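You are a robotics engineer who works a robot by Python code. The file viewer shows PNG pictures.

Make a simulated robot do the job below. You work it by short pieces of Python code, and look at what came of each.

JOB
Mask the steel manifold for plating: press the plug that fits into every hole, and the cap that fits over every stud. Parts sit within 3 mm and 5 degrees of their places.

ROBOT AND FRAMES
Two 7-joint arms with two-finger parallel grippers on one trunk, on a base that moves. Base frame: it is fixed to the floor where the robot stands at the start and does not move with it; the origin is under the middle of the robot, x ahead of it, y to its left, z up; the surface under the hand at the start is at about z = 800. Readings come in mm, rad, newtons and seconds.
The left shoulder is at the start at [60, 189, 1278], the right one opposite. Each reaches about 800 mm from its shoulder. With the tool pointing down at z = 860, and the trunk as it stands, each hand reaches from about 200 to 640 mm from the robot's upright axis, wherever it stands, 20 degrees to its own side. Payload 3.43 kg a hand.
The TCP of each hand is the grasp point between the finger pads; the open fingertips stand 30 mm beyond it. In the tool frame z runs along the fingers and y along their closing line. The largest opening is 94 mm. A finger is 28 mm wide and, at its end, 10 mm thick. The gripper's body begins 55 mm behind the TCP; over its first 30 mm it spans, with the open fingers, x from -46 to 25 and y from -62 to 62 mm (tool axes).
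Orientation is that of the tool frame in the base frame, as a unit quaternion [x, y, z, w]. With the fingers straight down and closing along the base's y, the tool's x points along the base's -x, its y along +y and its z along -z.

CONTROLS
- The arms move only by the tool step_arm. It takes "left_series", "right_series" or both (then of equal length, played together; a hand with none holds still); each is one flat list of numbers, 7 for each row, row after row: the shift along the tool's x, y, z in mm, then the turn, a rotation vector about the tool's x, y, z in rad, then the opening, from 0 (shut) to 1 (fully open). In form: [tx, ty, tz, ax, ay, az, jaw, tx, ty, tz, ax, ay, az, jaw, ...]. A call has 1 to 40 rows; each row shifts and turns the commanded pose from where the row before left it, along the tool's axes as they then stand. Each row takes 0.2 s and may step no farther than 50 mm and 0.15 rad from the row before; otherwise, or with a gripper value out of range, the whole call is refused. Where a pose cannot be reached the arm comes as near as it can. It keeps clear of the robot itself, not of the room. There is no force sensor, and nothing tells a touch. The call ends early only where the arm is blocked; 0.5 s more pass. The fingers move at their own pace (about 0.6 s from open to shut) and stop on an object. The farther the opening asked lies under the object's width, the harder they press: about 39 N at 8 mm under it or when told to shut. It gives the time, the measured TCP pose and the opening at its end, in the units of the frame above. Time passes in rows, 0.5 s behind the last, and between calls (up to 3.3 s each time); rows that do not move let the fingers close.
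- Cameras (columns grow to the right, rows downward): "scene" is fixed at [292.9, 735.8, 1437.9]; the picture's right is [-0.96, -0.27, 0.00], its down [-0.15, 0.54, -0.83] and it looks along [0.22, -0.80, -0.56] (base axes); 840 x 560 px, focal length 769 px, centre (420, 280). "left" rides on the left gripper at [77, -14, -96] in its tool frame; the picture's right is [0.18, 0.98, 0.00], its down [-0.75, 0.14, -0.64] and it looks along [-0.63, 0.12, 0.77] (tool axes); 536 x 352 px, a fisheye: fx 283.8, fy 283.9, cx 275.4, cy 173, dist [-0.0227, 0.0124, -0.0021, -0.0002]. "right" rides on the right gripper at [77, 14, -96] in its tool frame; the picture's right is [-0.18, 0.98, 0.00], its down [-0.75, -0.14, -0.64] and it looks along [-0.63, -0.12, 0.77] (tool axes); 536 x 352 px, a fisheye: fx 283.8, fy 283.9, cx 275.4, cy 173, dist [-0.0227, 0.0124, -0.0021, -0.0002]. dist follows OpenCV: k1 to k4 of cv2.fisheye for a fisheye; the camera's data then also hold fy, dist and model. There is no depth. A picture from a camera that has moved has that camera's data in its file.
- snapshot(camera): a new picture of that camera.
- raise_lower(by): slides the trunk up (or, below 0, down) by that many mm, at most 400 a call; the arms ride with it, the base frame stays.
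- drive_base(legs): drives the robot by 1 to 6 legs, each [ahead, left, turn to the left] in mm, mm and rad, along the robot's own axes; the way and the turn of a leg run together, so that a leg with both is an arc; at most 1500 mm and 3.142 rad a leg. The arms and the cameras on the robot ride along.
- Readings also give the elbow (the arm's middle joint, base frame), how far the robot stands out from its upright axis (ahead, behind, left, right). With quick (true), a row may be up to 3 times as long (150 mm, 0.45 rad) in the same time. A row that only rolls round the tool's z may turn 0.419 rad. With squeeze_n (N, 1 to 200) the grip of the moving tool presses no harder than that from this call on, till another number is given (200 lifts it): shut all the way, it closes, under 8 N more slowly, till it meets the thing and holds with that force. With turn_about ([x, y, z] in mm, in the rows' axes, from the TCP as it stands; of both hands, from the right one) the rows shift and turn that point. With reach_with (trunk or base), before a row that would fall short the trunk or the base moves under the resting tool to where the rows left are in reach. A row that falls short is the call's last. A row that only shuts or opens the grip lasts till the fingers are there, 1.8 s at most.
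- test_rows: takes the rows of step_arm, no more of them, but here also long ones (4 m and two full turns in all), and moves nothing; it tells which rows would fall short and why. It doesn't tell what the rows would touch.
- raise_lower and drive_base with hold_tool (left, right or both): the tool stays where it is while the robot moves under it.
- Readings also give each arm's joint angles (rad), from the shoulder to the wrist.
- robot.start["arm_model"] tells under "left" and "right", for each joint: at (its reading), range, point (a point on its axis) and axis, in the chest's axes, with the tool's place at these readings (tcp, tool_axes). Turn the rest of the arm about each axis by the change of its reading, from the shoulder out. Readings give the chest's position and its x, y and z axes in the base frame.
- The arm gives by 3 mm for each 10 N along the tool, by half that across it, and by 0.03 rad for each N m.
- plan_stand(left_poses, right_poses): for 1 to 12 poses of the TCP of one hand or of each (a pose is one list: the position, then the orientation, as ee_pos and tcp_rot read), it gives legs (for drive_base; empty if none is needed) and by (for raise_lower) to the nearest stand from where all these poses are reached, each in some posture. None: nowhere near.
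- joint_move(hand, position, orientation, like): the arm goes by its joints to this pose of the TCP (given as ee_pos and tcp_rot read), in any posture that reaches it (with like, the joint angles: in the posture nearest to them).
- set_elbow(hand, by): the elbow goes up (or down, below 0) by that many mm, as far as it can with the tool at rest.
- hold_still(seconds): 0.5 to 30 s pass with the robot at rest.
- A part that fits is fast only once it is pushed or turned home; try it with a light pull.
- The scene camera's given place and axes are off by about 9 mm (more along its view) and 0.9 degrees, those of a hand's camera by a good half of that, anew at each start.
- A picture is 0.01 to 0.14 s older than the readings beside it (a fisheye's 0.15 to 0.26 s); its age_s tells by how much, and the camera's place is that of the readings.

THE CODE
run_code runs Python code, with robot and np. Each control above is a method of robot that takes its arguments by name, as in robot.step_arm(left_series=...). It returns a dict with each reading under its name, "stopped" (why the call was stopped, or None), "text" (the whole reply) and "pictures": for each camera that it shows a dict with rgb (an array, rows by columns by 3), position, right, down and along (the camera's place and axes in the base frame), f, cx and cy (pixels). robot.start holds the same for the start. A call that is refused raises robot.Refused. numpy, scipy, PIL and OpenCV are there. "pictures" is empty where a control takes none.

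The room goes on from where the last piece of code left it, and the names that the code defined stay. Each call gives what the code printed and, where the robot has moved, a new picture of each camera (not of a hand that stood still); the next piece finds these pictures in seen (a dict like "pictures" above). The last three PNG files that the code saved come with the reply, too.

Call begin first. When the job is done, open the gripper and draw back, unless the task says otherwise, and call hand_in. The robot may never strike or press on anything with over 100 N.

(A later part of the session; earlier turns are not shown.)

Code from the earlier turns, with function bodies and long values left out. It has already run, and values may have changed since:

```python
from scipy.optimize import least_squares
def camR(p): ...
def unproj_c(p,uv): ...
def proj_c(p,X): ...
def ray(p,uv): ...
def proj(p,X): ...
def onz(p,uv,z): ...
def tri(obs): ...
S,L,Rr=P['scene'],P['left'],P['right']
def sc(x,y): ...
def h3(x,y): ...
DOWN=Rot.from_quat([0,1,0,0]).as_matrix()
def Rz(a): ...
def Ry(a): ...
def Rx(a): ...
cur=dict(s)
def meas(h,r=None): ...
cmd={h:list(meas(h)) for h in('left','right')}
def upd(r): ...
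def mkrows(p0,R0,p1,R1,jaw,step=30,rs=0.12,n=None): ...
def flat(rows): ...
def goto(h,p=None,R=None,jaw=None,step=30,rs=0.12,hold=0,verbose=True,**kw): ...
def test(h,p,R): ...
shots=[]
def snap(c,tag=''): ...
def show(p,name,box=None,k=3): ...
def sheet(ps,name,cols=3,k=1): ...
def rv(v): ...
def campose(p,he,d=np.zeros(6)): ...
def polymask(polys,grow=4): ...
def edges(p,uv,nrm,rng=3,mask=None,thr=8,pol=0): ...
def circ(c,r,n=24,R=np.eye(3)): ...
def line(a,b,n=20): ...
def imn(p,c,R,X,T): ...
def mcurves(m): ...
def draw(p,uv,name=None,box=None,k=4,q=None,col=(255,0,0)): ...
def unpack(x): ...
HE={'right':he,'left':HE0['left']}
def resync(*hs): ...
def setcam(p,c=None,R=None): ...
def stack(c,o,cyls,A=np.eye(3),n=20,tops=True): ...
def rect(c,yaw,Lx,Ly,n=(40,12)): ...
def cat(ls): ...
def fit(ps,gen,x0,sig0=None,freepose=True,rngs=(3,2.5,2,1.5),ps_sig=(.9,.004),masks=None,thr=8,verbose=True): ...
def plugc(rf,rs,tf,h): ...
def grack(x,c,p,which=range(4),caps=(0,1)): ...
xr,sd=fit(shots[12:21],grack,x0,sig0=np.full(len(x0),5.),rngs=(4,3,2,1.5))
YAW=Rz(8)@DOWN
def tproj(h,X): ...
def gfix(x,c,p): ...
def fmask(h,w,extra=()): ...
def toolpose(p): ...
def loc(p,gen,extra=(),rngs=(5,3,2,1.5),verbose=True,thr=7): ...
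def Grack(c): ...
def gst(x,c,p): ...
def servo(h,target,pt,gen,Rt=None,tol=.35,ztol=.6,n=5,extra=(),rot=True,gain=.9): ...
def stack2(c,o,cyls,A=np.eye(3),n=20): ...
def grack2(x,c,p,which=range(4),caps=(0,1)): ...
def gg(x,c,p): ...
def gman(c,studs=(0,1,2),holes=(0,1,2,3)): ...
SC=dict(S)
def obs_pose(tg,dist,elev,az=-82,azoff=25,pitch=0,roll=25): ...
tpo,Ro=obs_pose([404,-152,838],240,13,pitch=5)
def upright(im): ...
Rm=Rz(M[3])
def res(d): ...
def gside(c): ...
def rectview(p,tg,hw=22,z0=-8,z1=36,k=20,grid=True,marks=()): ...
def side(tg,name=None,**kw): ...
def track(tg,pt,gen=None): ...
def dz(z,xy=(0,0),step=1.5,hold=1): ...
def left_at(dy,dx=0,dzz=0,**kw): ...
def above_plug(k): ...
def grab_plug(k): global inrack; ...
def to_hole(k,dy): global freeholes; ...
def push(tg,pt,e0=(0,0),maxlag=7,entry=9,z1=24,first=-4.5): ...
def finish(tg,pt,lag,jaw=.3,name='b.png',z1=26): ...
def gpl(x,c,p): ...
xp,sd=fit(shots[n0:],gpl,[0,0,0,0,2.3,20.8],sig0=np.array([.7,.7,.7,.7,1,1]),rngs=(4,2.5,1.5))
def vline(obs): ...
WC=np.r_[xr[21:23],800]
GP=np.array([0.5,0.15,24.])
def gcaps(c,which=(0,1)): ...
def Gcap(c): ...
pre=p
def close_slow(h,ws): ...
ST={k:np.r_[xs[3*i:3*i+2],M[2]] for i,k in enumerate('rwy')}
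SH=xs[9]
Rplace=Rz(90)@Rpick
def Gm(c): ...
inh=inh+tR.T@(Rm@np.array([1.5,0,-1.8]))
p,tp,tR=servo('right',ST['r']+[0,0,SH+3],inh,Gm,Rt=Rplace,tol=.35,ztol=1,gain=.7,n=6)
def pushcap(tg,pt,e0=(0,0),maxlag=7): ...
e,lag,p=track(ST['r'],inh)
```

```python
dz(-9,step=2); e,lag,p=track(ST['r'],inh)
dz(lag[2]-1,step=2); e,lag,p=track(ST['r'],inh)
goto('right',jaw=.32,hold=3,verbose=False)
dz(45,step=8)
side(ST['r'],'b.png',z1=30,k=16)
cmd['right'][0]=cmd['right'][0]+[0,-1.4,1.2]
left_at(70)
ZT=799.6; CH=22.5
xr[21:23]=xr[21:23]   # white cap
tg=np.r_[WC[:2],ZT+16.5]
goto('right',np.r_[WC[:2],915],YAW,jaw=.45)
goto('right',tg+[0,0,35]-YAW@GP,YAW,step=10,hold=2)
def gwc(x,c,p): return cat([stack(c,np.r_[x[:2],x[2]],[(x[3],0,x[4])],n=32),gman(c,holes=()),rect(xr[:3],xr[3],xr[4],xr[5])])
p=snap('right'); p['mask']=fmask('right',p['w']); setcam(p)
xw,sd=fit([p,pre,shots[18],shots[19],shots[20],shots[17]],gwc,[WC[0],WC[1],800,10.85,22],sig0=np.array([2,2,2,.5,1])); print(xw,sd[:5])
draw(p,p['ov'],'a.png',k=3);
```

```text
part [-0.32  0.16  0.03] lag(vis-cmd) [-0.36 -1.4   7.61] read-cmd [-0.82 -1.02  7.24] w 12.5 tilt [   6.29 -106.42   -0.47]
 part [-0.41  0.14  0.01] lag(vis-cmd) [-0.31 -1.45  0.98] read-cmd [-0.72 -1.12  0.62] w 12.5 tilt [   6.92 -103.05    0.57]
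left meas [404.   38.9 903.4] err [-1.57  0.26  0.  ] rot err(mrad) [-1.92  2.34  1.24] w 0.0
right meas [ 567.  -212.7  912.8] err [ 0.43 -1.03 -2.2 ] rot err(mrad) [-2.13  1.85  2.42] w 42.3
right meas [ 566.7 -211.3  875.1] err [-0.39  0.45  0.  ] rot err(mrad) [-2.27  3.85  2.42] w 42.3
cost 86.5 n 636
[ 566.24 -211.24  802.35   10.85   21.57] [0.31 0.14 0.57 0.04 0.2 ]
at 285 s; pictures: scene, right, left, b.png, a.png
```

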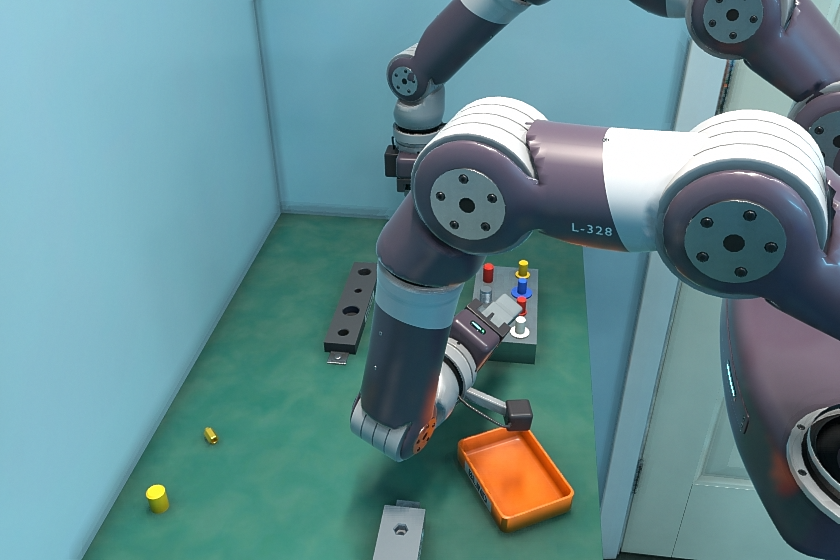

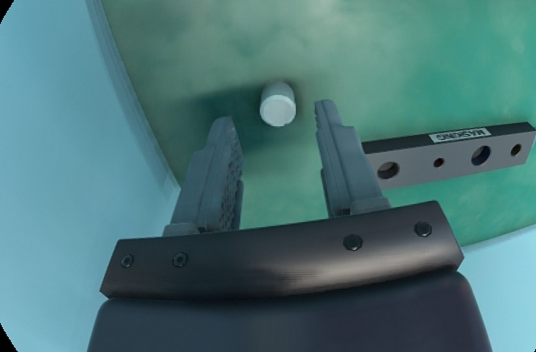

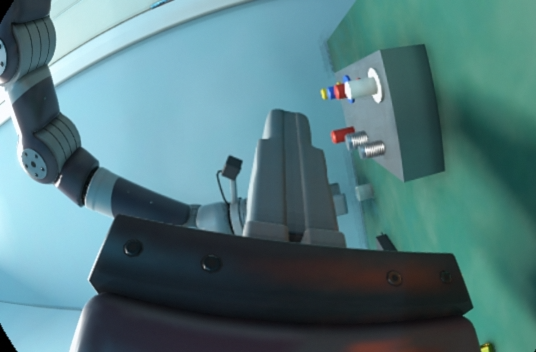

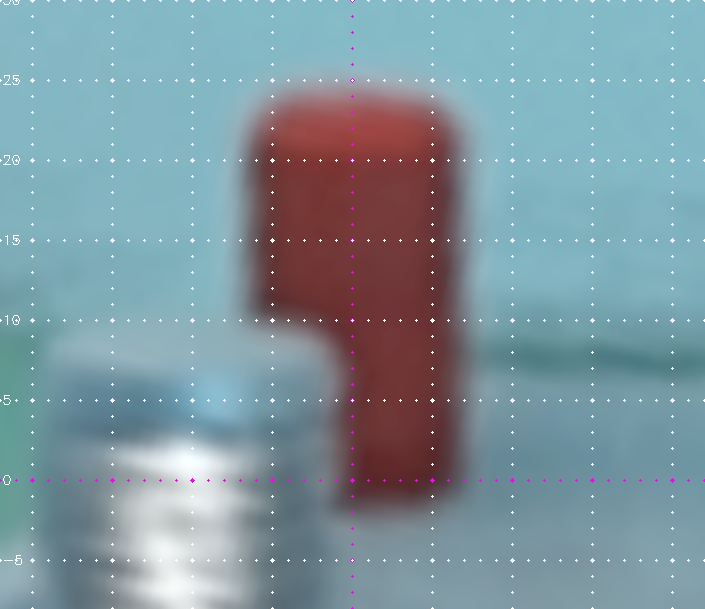

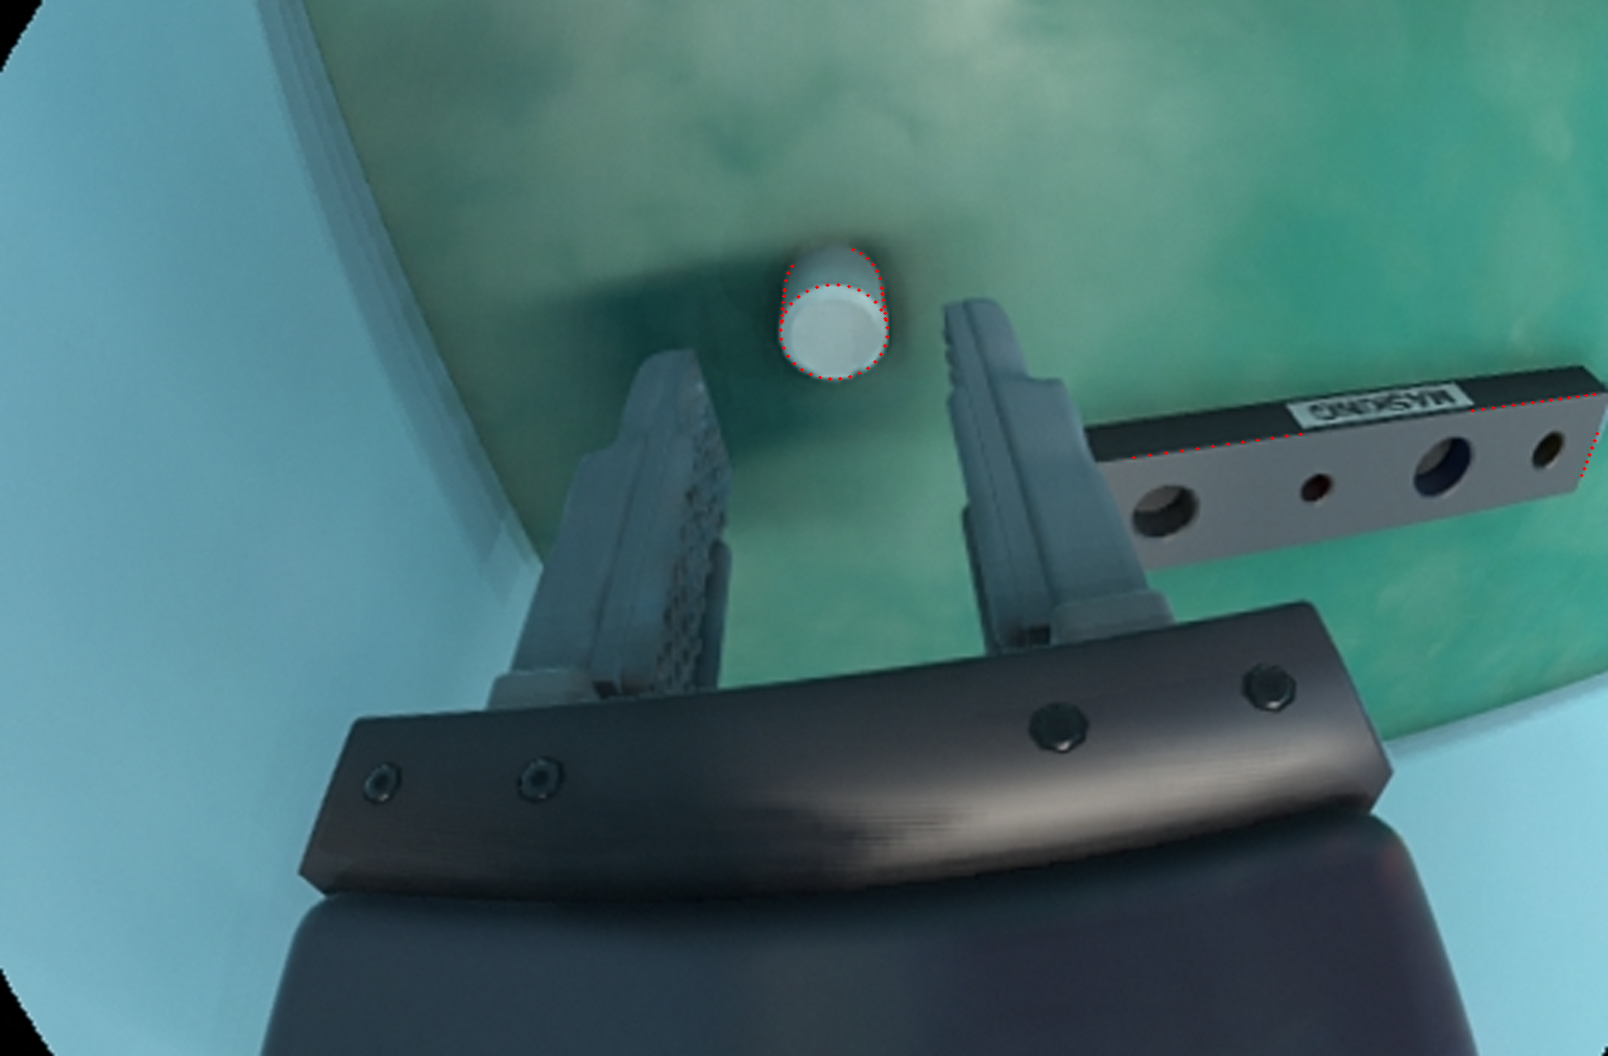

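```python
Gw=lambda c:gwc(xw,c,None)
tg=np.r_[xw[:2],816.5]
dz(-15,step=6,hold=2)
p,tp,tR=servo('right',tg+[0,0,20],GP,Gw,tol=.8,ztol=1,gain=.8,n=2)
dz(-20,step=5,hold=2)
p,tp,tR=servo('right',tg,GP,Gw,tol=.4,ztol=.8,gain=.6,n=5,rot=False)
pre=p; v0=tR.T@(np.r_[xw[:2],xw[2]]-tp); print('cap base in tool',v0)
close_slow('right',[34,28,24,21,18,13])
pg=snap('right')
dz(5,step=2); dz(40,step=8,hold=2); ph=snap('right')
sheet([draw(q,None,box=(235,85,315,175),k=7) for q in(pre,pg,ph)],'b.png',3)
inh=v0.copy(); inh[1]=.15
goto('right',np.r_[cmd['right'][0][:2],920],YAW); goto('right',np.r_[ST['w'][:2],920],YAW)
goto('right',ST['w']+[0,0,SH+11]-YAW@inh,YAW,step=10,hold=2)
oncaps=[('r',6.8)]
def Gm(c): return cat([gpl(np.r_[0,0,0,0,xp[4:]],c,None)])
p,tp,tR=servo('right',ST['w']+[0,0,SH+8],inh,Gm,tol=.5,ztol=1,gain=.7,n=3)
print('cap base rel. stud',Rm.T@(tp+tR@inh-ST['w']))
side(ST['w'],'a.png',z0=-4,z1=44,k=18);
```

```text
servo 0 err [-0.84  1.04  0.66] rot [ 2.82 -3.88 -2.29] vis-read [ 0.8   1.4  -0.46] read-cmd [-0.19 -1.95  0.2 ] n 85
 servo 1 err [-0.26 -0.04  0.61] rot [ 3.24 -3.44 -1.72] vis-read [-0.5   1.2  -1.11] read-cmd [ 1.25 -1.44  0.37] n 83
 servo 0 err [ 0.52 -0.04  1.16] rot [-1.1   1.71  9.72] vis-read [-0.1   0.39 -1.26] read-cmd [-0.05 -0.74 -0.03] n 73
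 servo 1 err [-0.33  0.45 -0.88] rot [0.71 3.94 6.79] vis-read [ 0.    1.44 -0.52] read-cmd [ 0.34 -2.21  0.58] n 80
 servo 2 err [-0.72 -0.07 -0.33] rot [0.41 4.32 6.54] vis-read [ 0.17  1.06 -1.17] read-cmd [ 0.74 -1.58  1.2 ] n 73
 servo 3 err [-0.2  -0.19 -0.43] rot [-6.34  7.13 15.9 ] vis-read [-0.41  1.01 -1.07] read-cmd [ 1.17 -1.54  1.4 ] n 72
cap base in tool [ 0.84 -0.09 38.57]
width 20.8
right meas [ 565.9 -210.6  919.3] err [-0.13  0.16 -0.7 ] rot err(mrad) [-3.71 -4.27 -5.56] w 20.8
right meas [441.6 -83.  920.9] err [-0.21  0.56  0.9 ] rot err(mrad) [-3.85 -2.27 -5.56] w 20.8
right meas [443.2 -83.1 899.7] err [ 0.54  0.49 -0.11] rot err(mrad) [-3.71 -4.27 -5.56] w 20.8
 servo 0 err [-0.35 -0.77 -2.41] rot [5.29 4.02 6.63] vis-read [-0.34  0.48 -0.48] read-cmd [ 0.54  0.49 -0.11] n 217
 servo 1 err [-0.16  0.13 -1.52] rot [ 4.65  2.81 -2.1 ] vis-read [-0.59  0.15 -0.17] read-cmd [0.78 0.57 0.38] n 224
 servo 2 err [-1.28  0.27 -0.66] rot [-4.13 -0.09 -2.63] vis-read [ 0.25  0.38 -0.83] read-cmd [ 1.22 -0.1   1.25] n 220
 servo 3 err [ 0.49 -0.09  0.13] rot [-3.17 -0.01 -2.14] vis-read [ 0.17 -0.62  0.18] read-cmd [ 0.42  1.01 -0.09] n 219
cap base rel. stud [-0.47  0.16 26.15]
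at 302 s; pictures: scene, right, b.png, a.png
```

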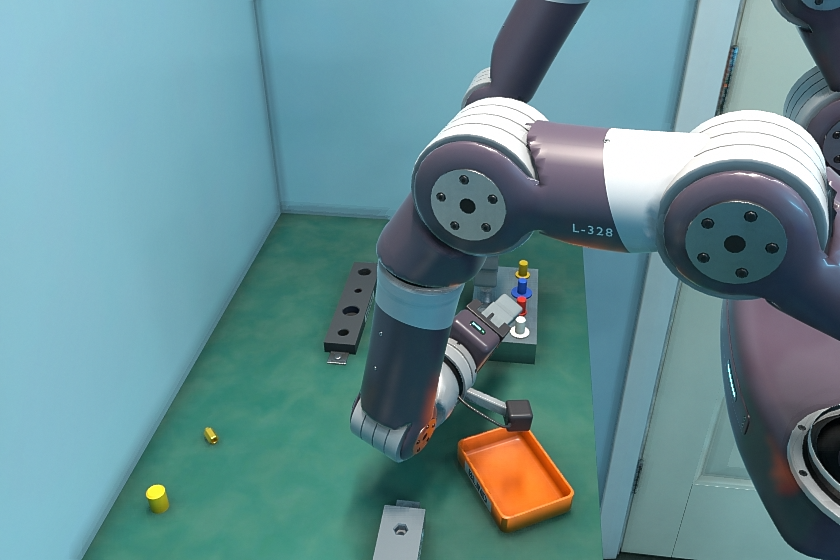

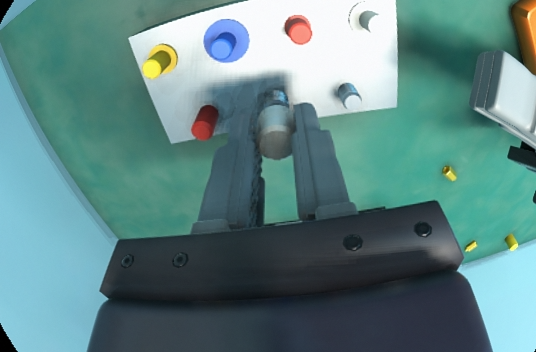

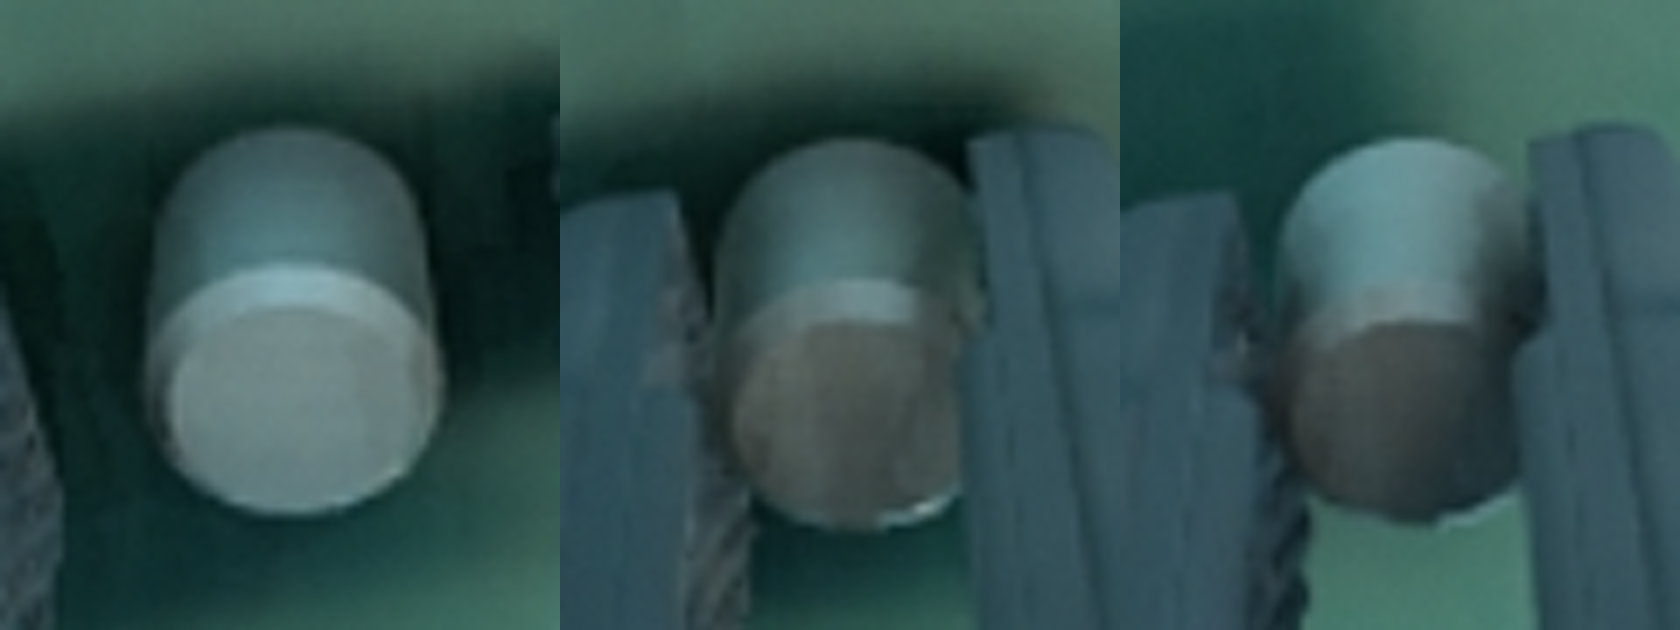

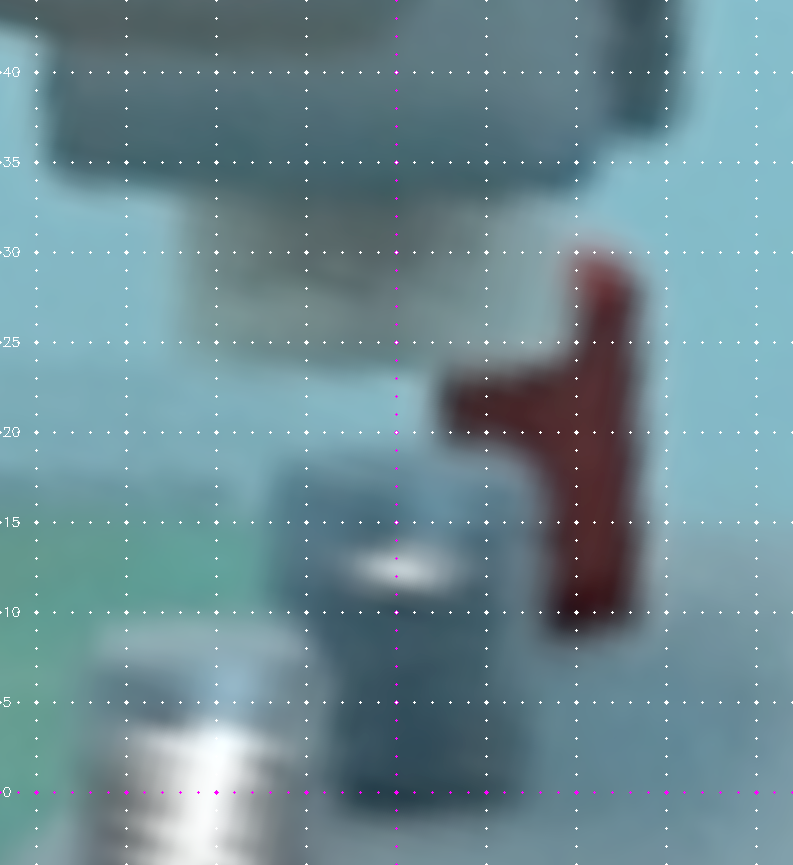

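```python
inh=inh+tR.T@(Rm@np.array([1.7,0,-1.3]))
dz(-3,(-1.2,-.3),step=3,hold=2)
p,tp,tR=servo('right',ST['w']+[0,0,SH+3],inh,Gm,tol=.4,ztol=1,gain=.6,n=6,rot=False)
side(ST['w'],'a.png',z0=-4,z1=40,k=18)
draw(p,proj(p,stack(p['c'],tp+tR@inh,[(10.85,0,22.3)],n=32)[0]),'b.png',(235,75,315,175),9);
```

```text
servo 0 err [ 0.51 -0.19 -1.01] rot [-3.12  0.8  -2.4 ] vis-read [-1.17 -0.56  0.82] read-cmd [ 1.22  1.11 -0.29] n 226
 servo 1 err [ 0.53  0.32 -0.17] rot [-3.2  -0.01 -1.62] vis-read [ 0.65 -0.57 -0.52] read-cmd [-0.89  0.72  0.81] n 225
 servo 2 err [-0.36  0.44  0.57] rot [-3.45  0.16 -2.08] vis-read [-0.17  1.1  -0.66] read-cmd [ 0.5  -1.27  0.31] n 225
 servo 3 err [-0.02 -0.02  0.52] rot [-2.73  0.21 -2.06] vis-read [-0.01  1.08 -0.71] read-cmd [ 0.21 -1.04  0.07] n 225
at 305 s; pictures: scene, right, a.png, b.png
```

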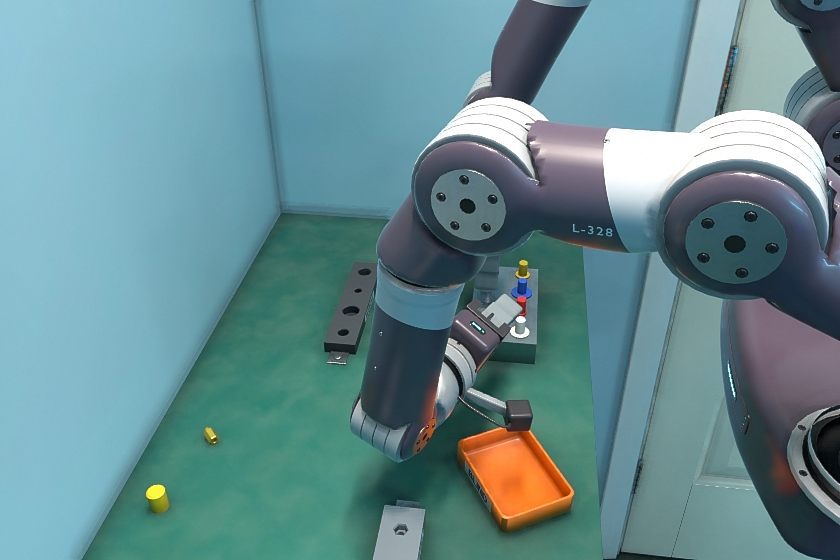

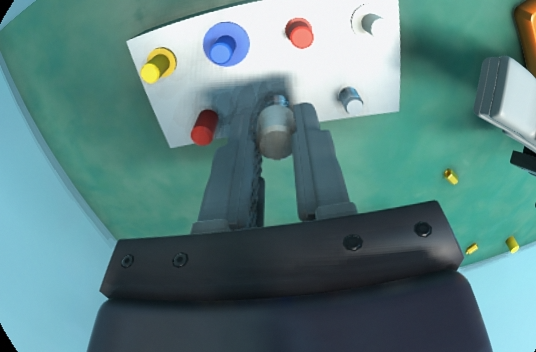

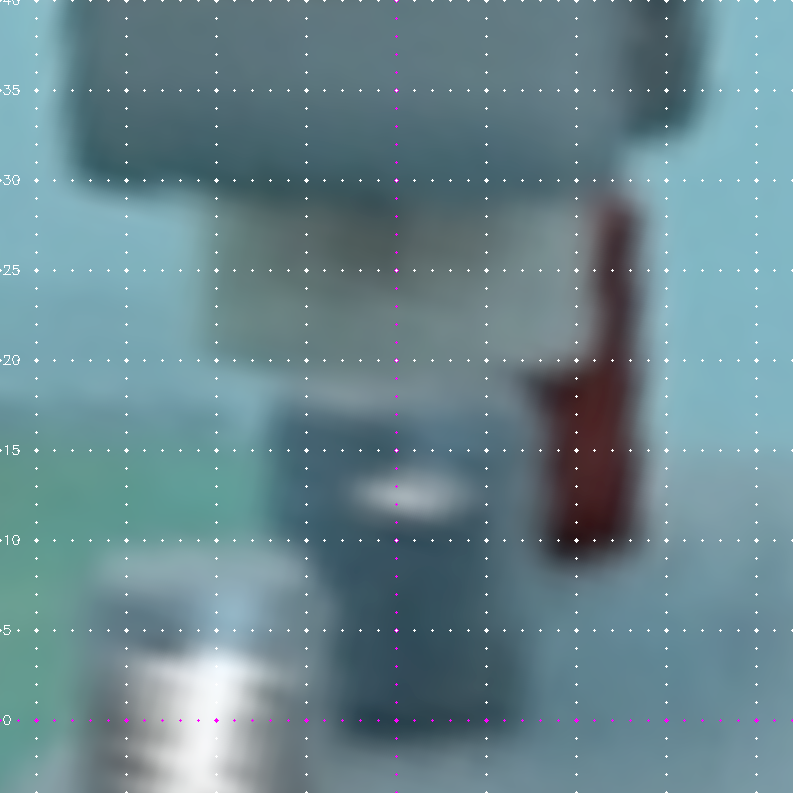

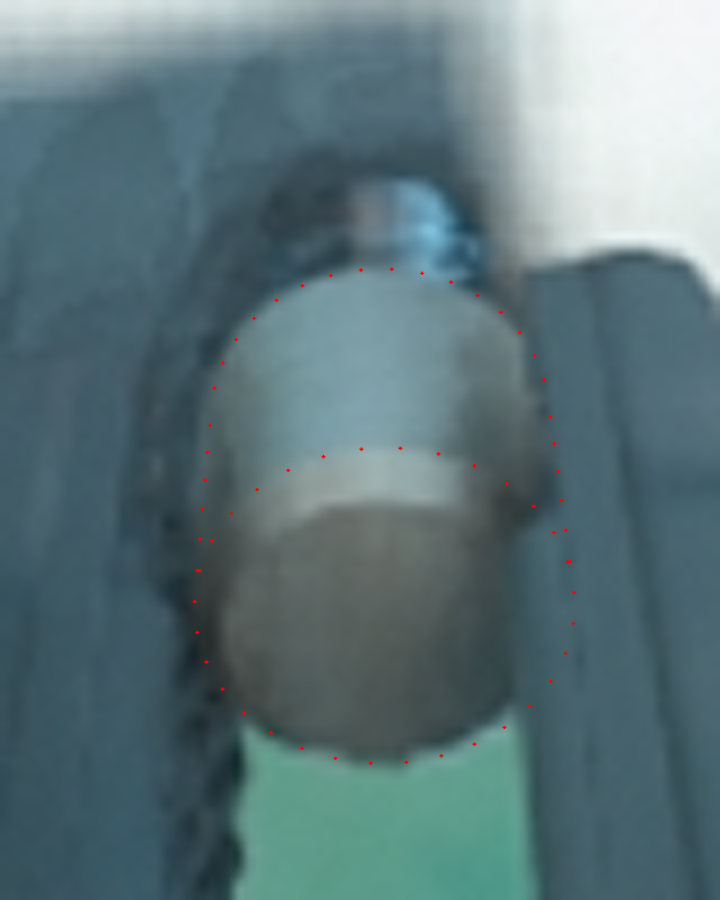

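```python
e,lag,p=pushcap(ST['w'],inh,maxlag=7)
show(p,'b.png',(235,75,315,175),7)
```

```text
part [ 0.03 -0.01 20.75] lag(vis-cmd) [ 0.21  0.01 -0.65] read-cmd [ 0.21 -1.04  0.07] w 20.8 tilt [ 2.98 -0.21  2.07]
 part [-0.1  -0.39 19.88] lag(vis-cmd) [ 0.11 -0.39  0.99] read-cmd [ 0.41  0.16 -0.23] w 20.8 tilt [3.38 0.62 1.95]
 part [-0.58 -0.01 17.51] lag(vis-cmd) [-0.41 -0.2   1.11] read-cmd [ 0.56  0.07 -0.43] w 20.8 tilt [3.19 0.9  2.14]
 part [-0.34  0.5  14.86] lag(vis-cmd) [-0.42  0.35  0.97] read-cmd [ 0.17  0.76 -0.43] w 20.8 tilt [2.28 1.87 1.78]
 part [-0.16  0.02 11.68] lag(vis-cmd) [-0.4   0.05  0.29] read-cmd [-0.1   0.11 -0.13] w 20.8 tilt [4.12 2.03 2.11]
 part [ 0.09  0.15 10.51] lag(vis-cmd) [-0.08  0.15  1.61] read-cmd [0.5  0.41 2.27] w 20.8 tilt [4.68 3.93 1.99]
 part [0.1  0.28 7.83] lag(vis-cmd) [-0.09  0.29  1.43] read-cmd [-1.    0.91  0.67] w 20.8 tilt [4.19 3.3  2.  ]
 part [0.04 0.08 5.71] lag(vis-cmd) [-0.19  0.11  1.82] read-cmd [0.4  1.51 1.47] w 20.8 tilt [4.03 2.52 2.16]
 part [-0.07 -0.04  2.68] lag(vis-cmd) [-0.27 -0.02  1.29] read-cmd [0.8  0.31 0.27] w 20.8 tilt [4.05 3.04 2.08]
 part [0.08 0.27 0.26] lag(vis-cmd) [-0.11  0.29  1.37] read-cmd [0.3  0.51 1.27] w 20.8 tilt [4.02 3.49 2.48]
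 part [0.04 0.22 0.06] lag(vis-cmd) [-0.23  0.3   3.66] read-cmd [0.3  0.61 3.67] w 20.8 tilt [2.73 1.53 2.21]
 part [-0.06  0.24  0.04] lag(vis-cmd) [-0.41  0.36  6.15] read-cmd [0.1  0.61 6.27] w 20.8 tilt [ 1.67 -0.71  3.38]
 part [-0.03  0.23  0.03] lag(vis-cmd) [-0.38  0.39  8.64] read-cmd [0.1  0.61 8.67] w 20.8 tilt [ 0.68 -0.46  4.24]
at 314 s; pictures: scene, right, a.png, b.png
```

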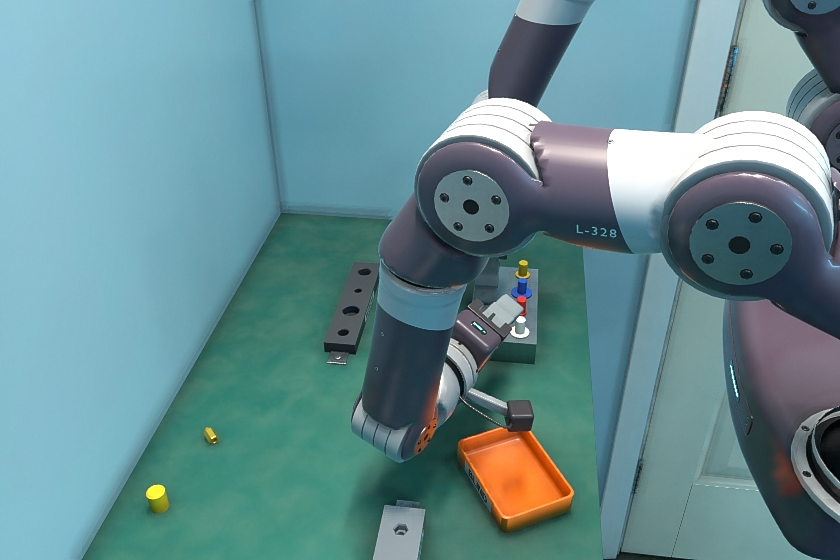

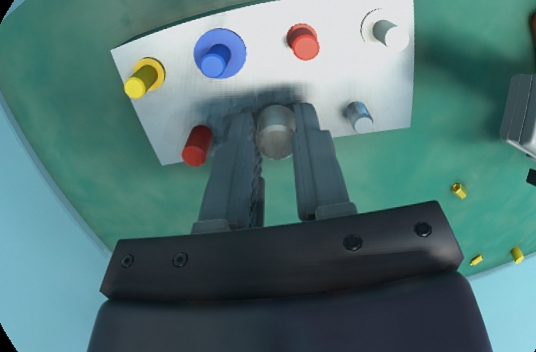

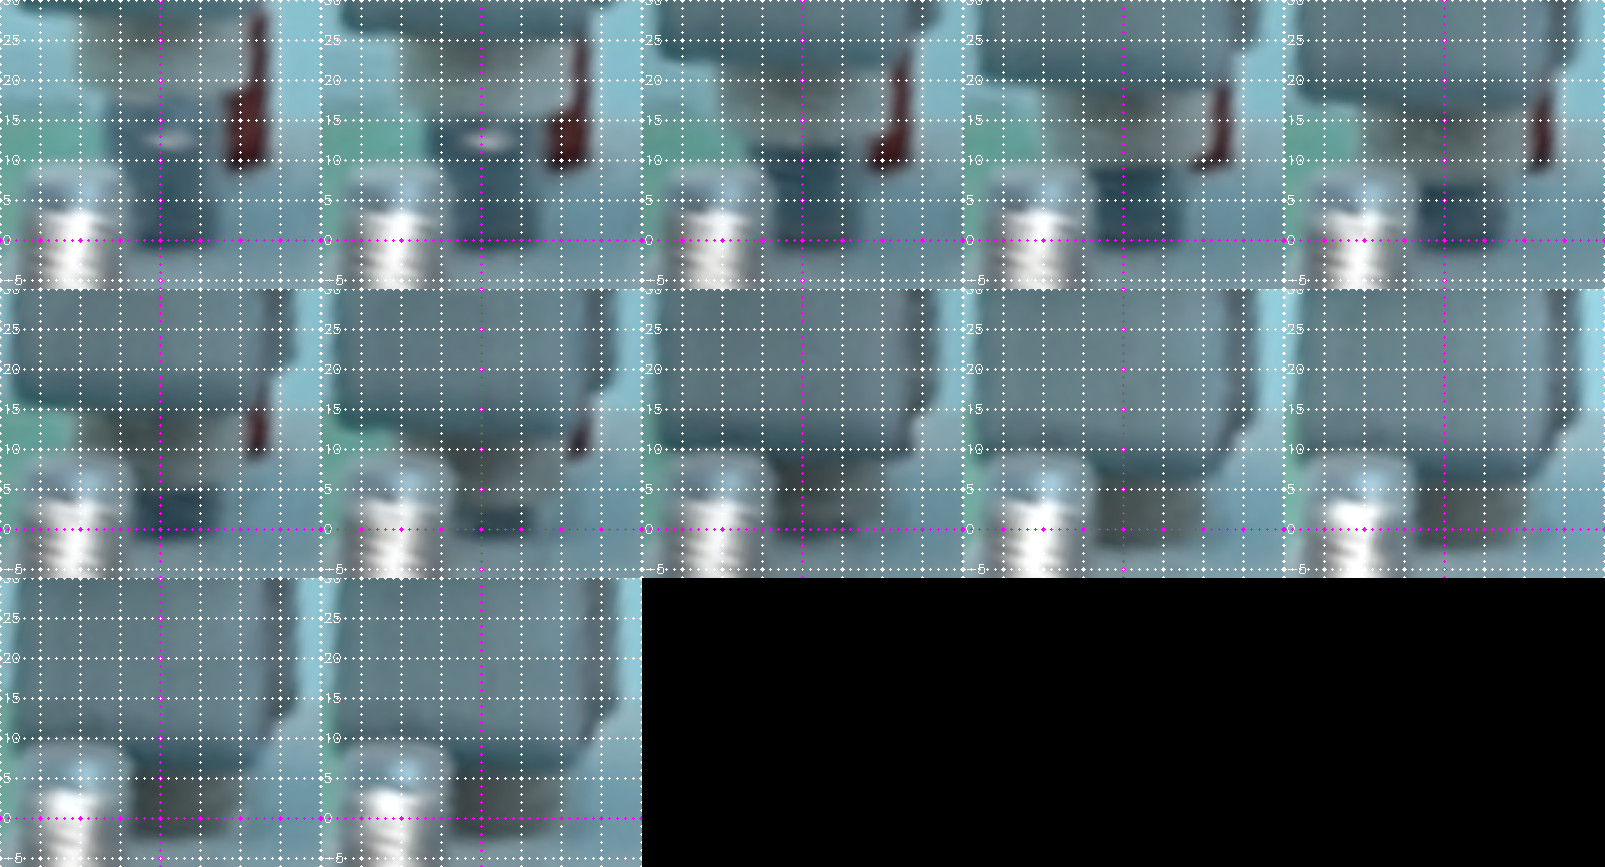

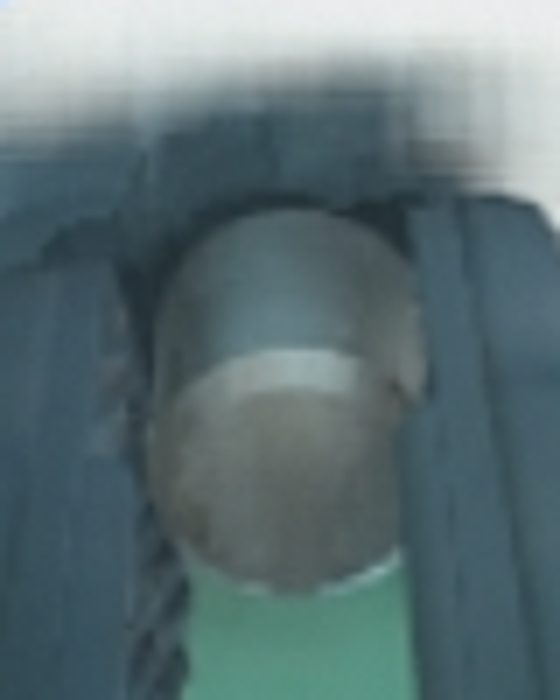

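```python
finish(ST['w'],inh,lag,jaw=.38,z1=30)
goto('right',[430,-140,960],YAW)
goto('left',tpo+[20,150,60],Ro); goto('left',tpo+[20,190,130],Ro)
jside=list(cur['left_joint angles']); print(jside)
r=upd(robot.joint_move(hand='left',position=[440.,320.,1040.],orientation=[0.,1.,0.,0.],like=[0.15,0.5,0.1,1.9,0,0.7,-0.15])); resync('left'); print(r['text'])
YC=onz(SC,(156.5,492),823); print(YC)
print(robot.plan_stand(left_poses=[[float(YC[0]),float(YC[1]),840,0,1,0,0],[float(YC[0]),float(YC[1]),900,0,1,0,0]])['text'])
```

```text
part [ 0.   -0.1   1.84] lag(vis-cmd) [-0.24 -0.05 -0.79] read-cmd [0.   0.51 1.14] w 20.8 tilt [3.44 1.96 3.01]
 part [-0.02 -0.14  0.01] lag(vis-cmd) [-0.36 -0.05  6.37] read-cmd [ 0.2  -0.39  7.54] w 20.8 tilt [ 2.5  -0.39  2.33]
 part [ 0.05 -0.04  0.14] lag(vis-cmd) [-0.1   0.02 -0.36] read-cmd [-0.6   0.01  0.06] w 20.8 tilt [3.28 4.41 2.81]
right meas [ 429.5 -140.7  959.8] err [-0.5 -0.7 -0.2] rot err(mrad) [-0.28  3.99  2.56] w 35.7
left meas [433.5 113.8 962.8] err [-1.88 -0.53 -0.6 ] rot err(mrad) [-2.74  3.63 -0.63] w 0.0
left meas [ 434.3  154.1 1033.6] err [-1.08 -0.23  0.2 ] rot err(mrad) [-2.74  3.63 -0.63] w 0.0
[0.173, 0.757, 0.276, 1.655, -2.032, -1.693, 1.539]
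time_s: 326.9
left_ee_pos: [441.4, 320.5, 1039.2]
left_tcp_rot: [0.0, 1.0, 0.003, 0.002]
left_gripper_width: 0.0
left_joint angles: [0.115, 0.314, 0.021, 1.981, -0.005, 0.822, -0.112]
left_elbow: [217.5, 293.7, 1401.4]
right_ee_pos: [430.9, -140.4, 961.3]
right_tcp_rot: [-0.07, 0.998, -0.001, -0.002]
right_gripper_width: 35.7
right_joint angles: [0.115, 0.23, 0.461, 1.841, -0.007, 0.611, -0.251]
right_elbow: [246.6, -119.3, 1369.3]
trunk travel left (down, up): [-685.0, 305.0]
robot x, y, heading: [24.3, 86.4, 0.0]
stands out: [462.0, 247.0, 278.0, 280.0]
chest position: [27.2, 88.6, 1113.7]
chest axes: [[1.0, -0.0001, -0.0014], [0.0001, 1.0, 0.0], [0.0014, 0.0, 1.0]]
[688.92 305.06 823.  ]
legs: [[150.0, 0.0, 0.0]]
by: 0.0
at 327 s; pictures: scene, right, left, b.png
```

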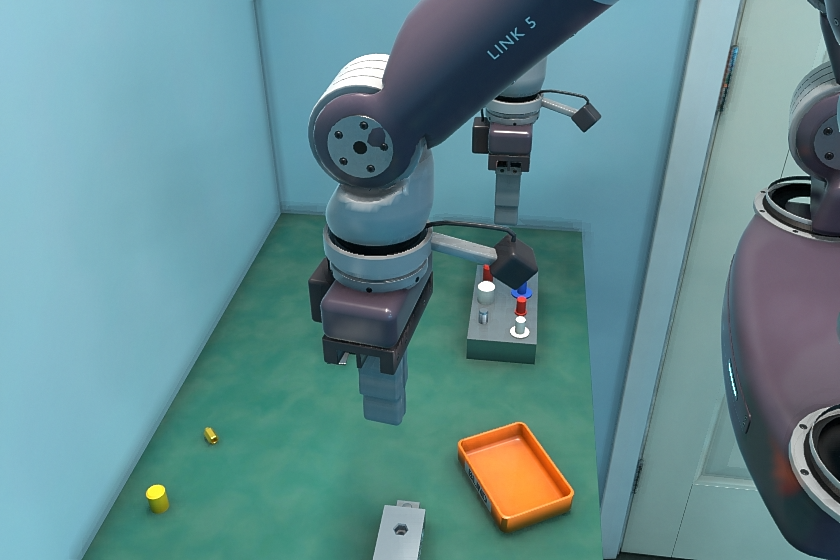

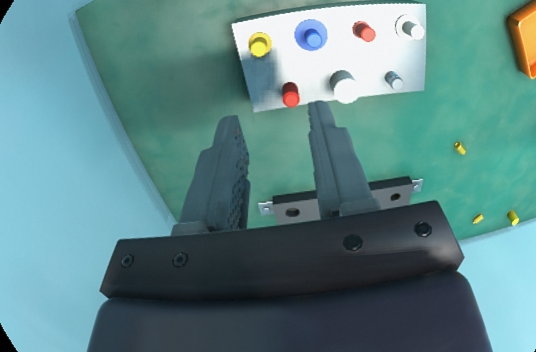

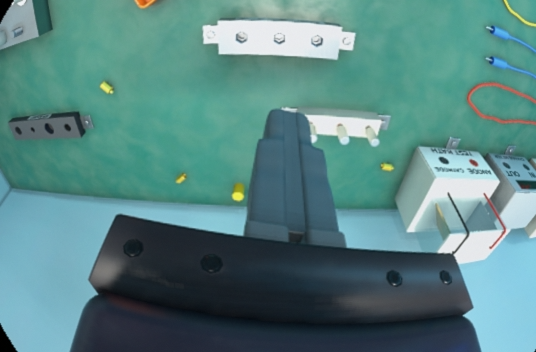

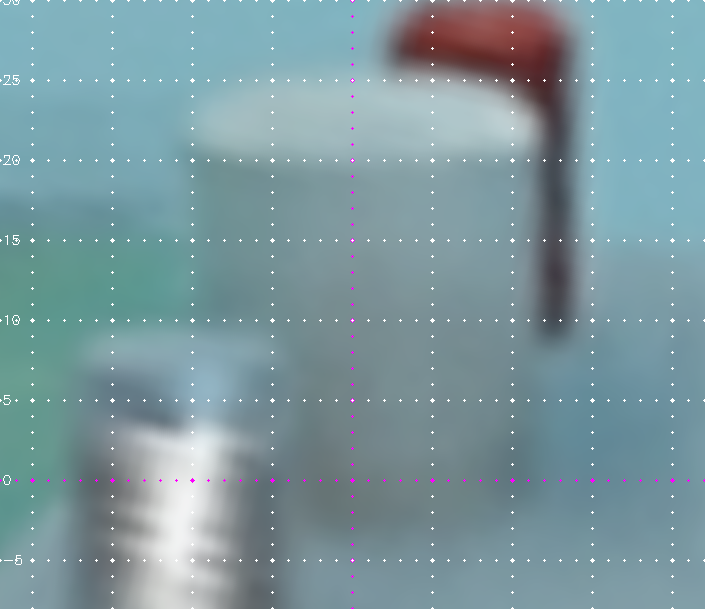

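```python
GPL=np.array([0,0,24.])
for t in (12,16,20):
    Rl=Rz(8)@Ry(-t)@DOWN
    print(t,Rl[:,2],test('left',np.r_[YC[:2],860]-Rl@GPL,Rl),test('left',np.r_[YC[:2],815]-Rl@GPL,Rl))
Rl=Rz(8)@Ry(-16)@DOWN
goto('left',[590,280,930],Rl,jaw=1,hold=3); la=snap('left')
goto('left',jaw=.45,hold=3); lb=snap('left')
show(la,'a.png',(140,70,420,220),5); show(lb,'b.png',(140,70,420,220),5)
```

```text
12 [ 0.21  0.03 -0.98] every row is in reach every row is in reach
16 [ 0.27  0.04 -0.96] every row is in reach every row is in reach
20 [ 0.34  0.05 -0.94] every row is in reach every row is in reach
left meas [587.8 280.1 928.9] err [-2.2  0.1 -1.1] rot err(mrad) [-4.03  9.36 -0.55] w 94.4
left meas [589.3 279.1 930.5] err [-0.7 -0.9  0.5] rot err(mrad) [-4.04  9.63 -0.69] w 41.9
at 330 s; pictures: scene, left, a.png, b.png
```

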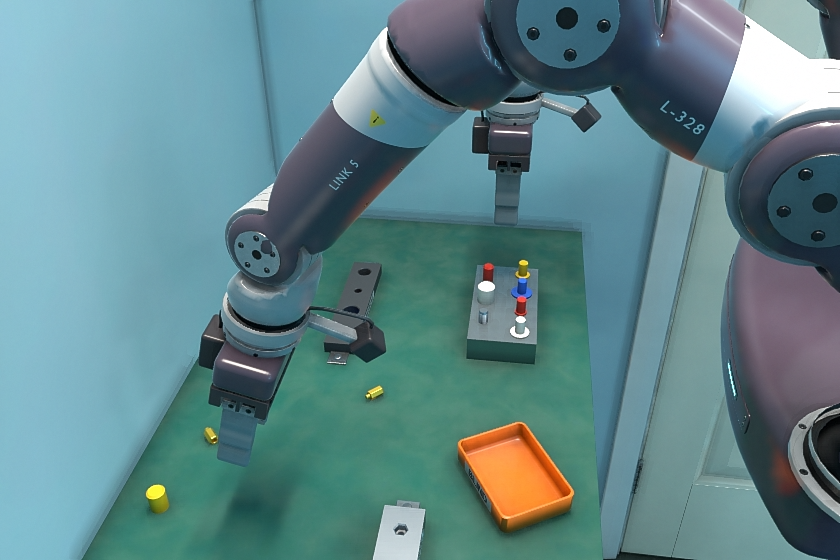

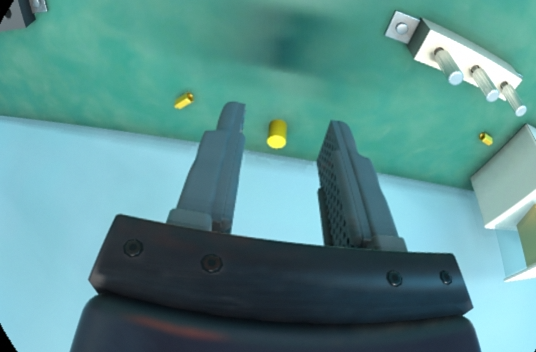

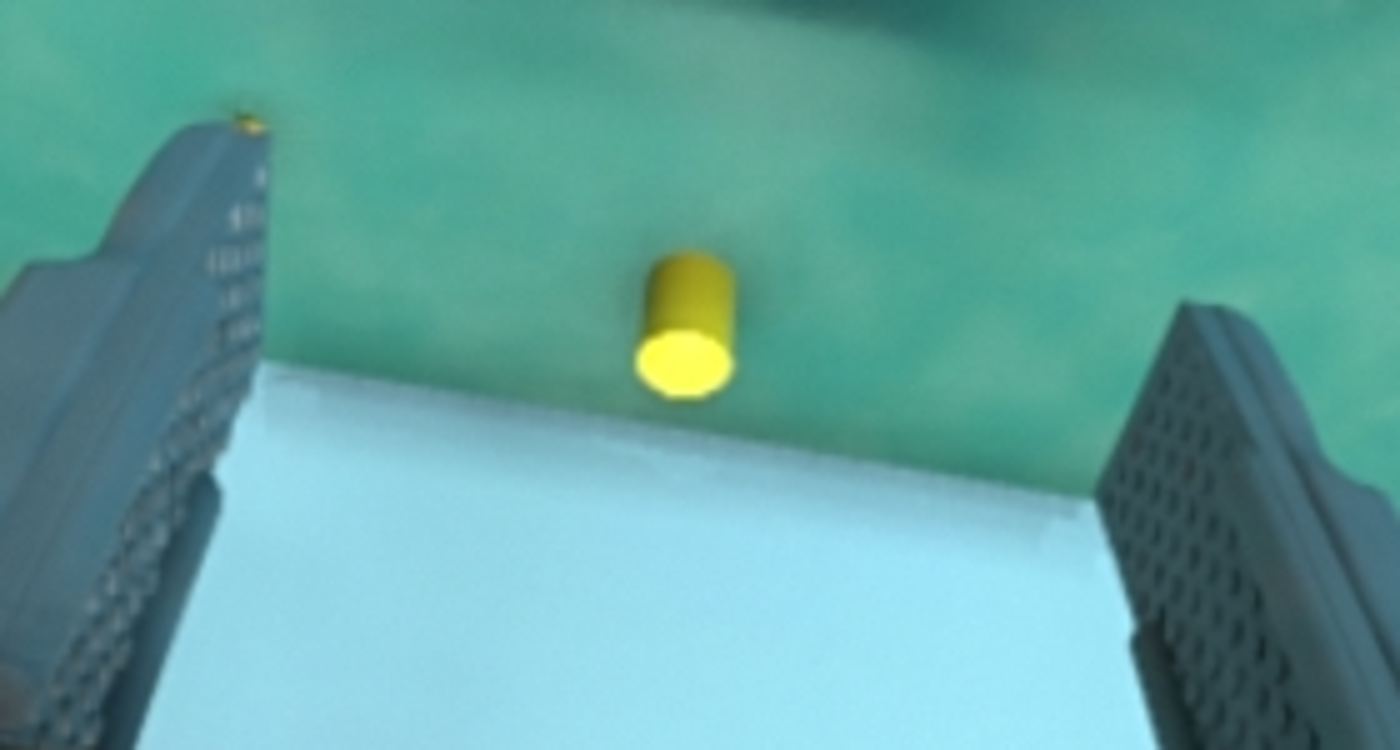

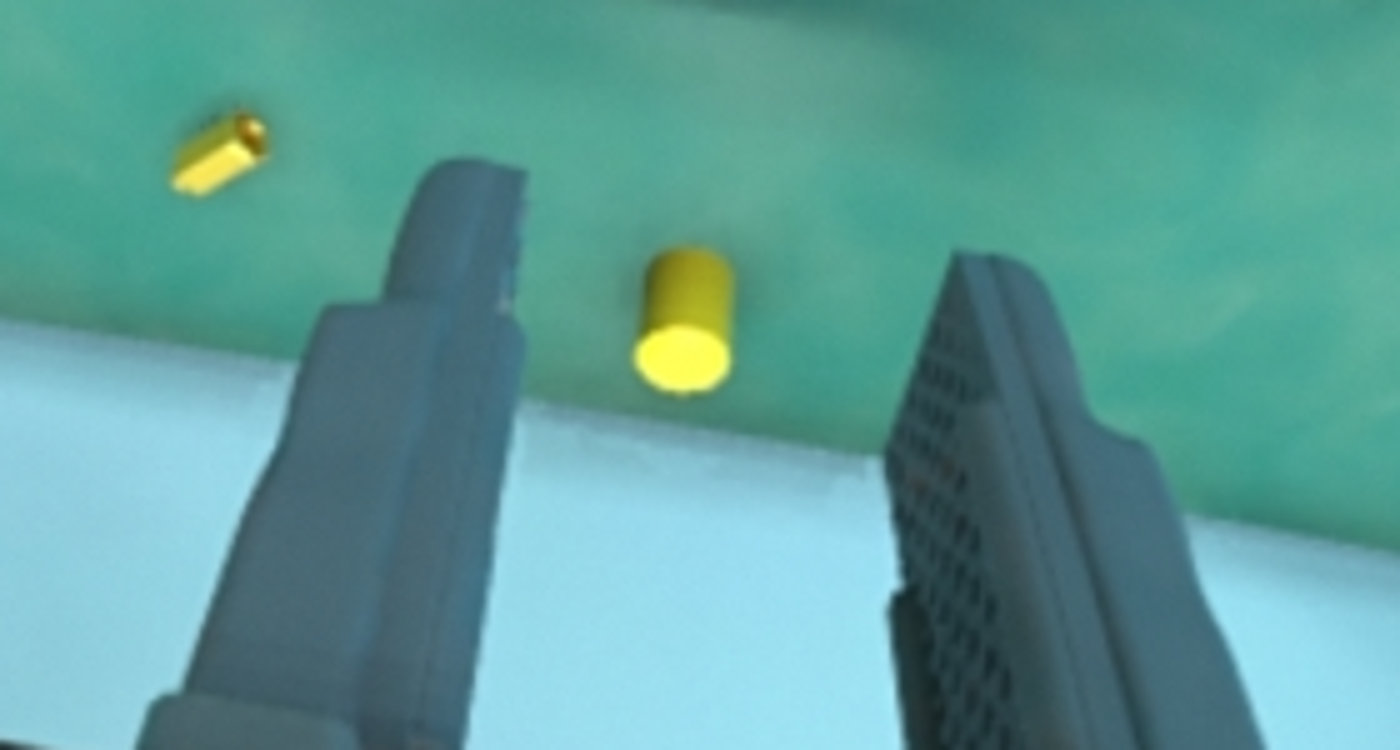

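```python
fo=[(94.4,-1,1,271,130),(94.4,-1,-1,262,368),(94.4,1,1,1183,300),(94.4,1,-1,1094,495),(41.9,-1,1,527,171),(41.9,1,1,954,250),(41.9,1,-1,884,462)]
HL=HE['left']
def res(d):
    X=np.array([[sx*13.49,sy*(w/2+.76),27.6] for w,sy,sx,_,_ in fo]); uv=np.array([[140+(a+.5)/5-.5,70+(b+.5)/5-.5] for *_,a,b in fo])
    return np.r_[(proj_c(L,(X-HL[0]-d[:3])@(HL[1]@rv(d[3:])))-uv).ravel()/.6,d[:3]/3,d[3:]/.006]
f=least_squares(res,np.zeros(6),x_scale='jac'); print(f.x*[1,1,1,1e3,1e3,1e3],f.fun)
HLf=(HL[0]+f.x[:3],HL[1]@rv(f.x[3:])); HE['left']=HLf
setcam(lb); print(onz(lb,(140+683/5-.4,70+358/5-.4),822.5))
goto('left',np.r_[YC[:2],817+55]-Rl@GPL-[12,0,0],Rl,jaw=.42,step=15,hold=2); lc=snap('left'); setcam(lc); setcam(la)
def gy(x,c,p): return stack(c,np.r_[x[:3]],[(x[3],0,22.2)],n=32)
x0=np.r_[onz(lb,(140+683/5-.4,70+358/5-.4),822.5)[:2],800.3,8.85]
for q_ in(la,lb,lc): q_['mask']=fmask('left',q_['w'])
xy,sd=fit([la,lb,lc],gy,x0,sig0=np.array([3,3,1.,1]),rngs=(5,3,2,1.5)); print(xy,sd[:4])
draw(lc,lc['ov'],'a.png',(140,30,420,220),5);
```

```text
[-1.16  0.26 -1.31  5.79 -0.    0.18] [-0.91  2.16 -0.98 -2.63  0.04  0.52  0.48 -0.38  0.91  0.94  0.63  0.5  -0.19 -1.42 -0.39  0.09 -0.44  0.97 -0.    0.03]
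[691.99 304.31 822.5 ]
left meas [668.9 302.2 895. ] err [-1.47 -1.94 -0.07] rot err(mrad) [-1.91  7.52 -0.3 ] w 39.4
cost 24.5 n 198
[692.79 304.08 799.62   9.09] [1.02 0.64 0.81 0.07]
at 333 s; pictures: scene, left, a.png
```

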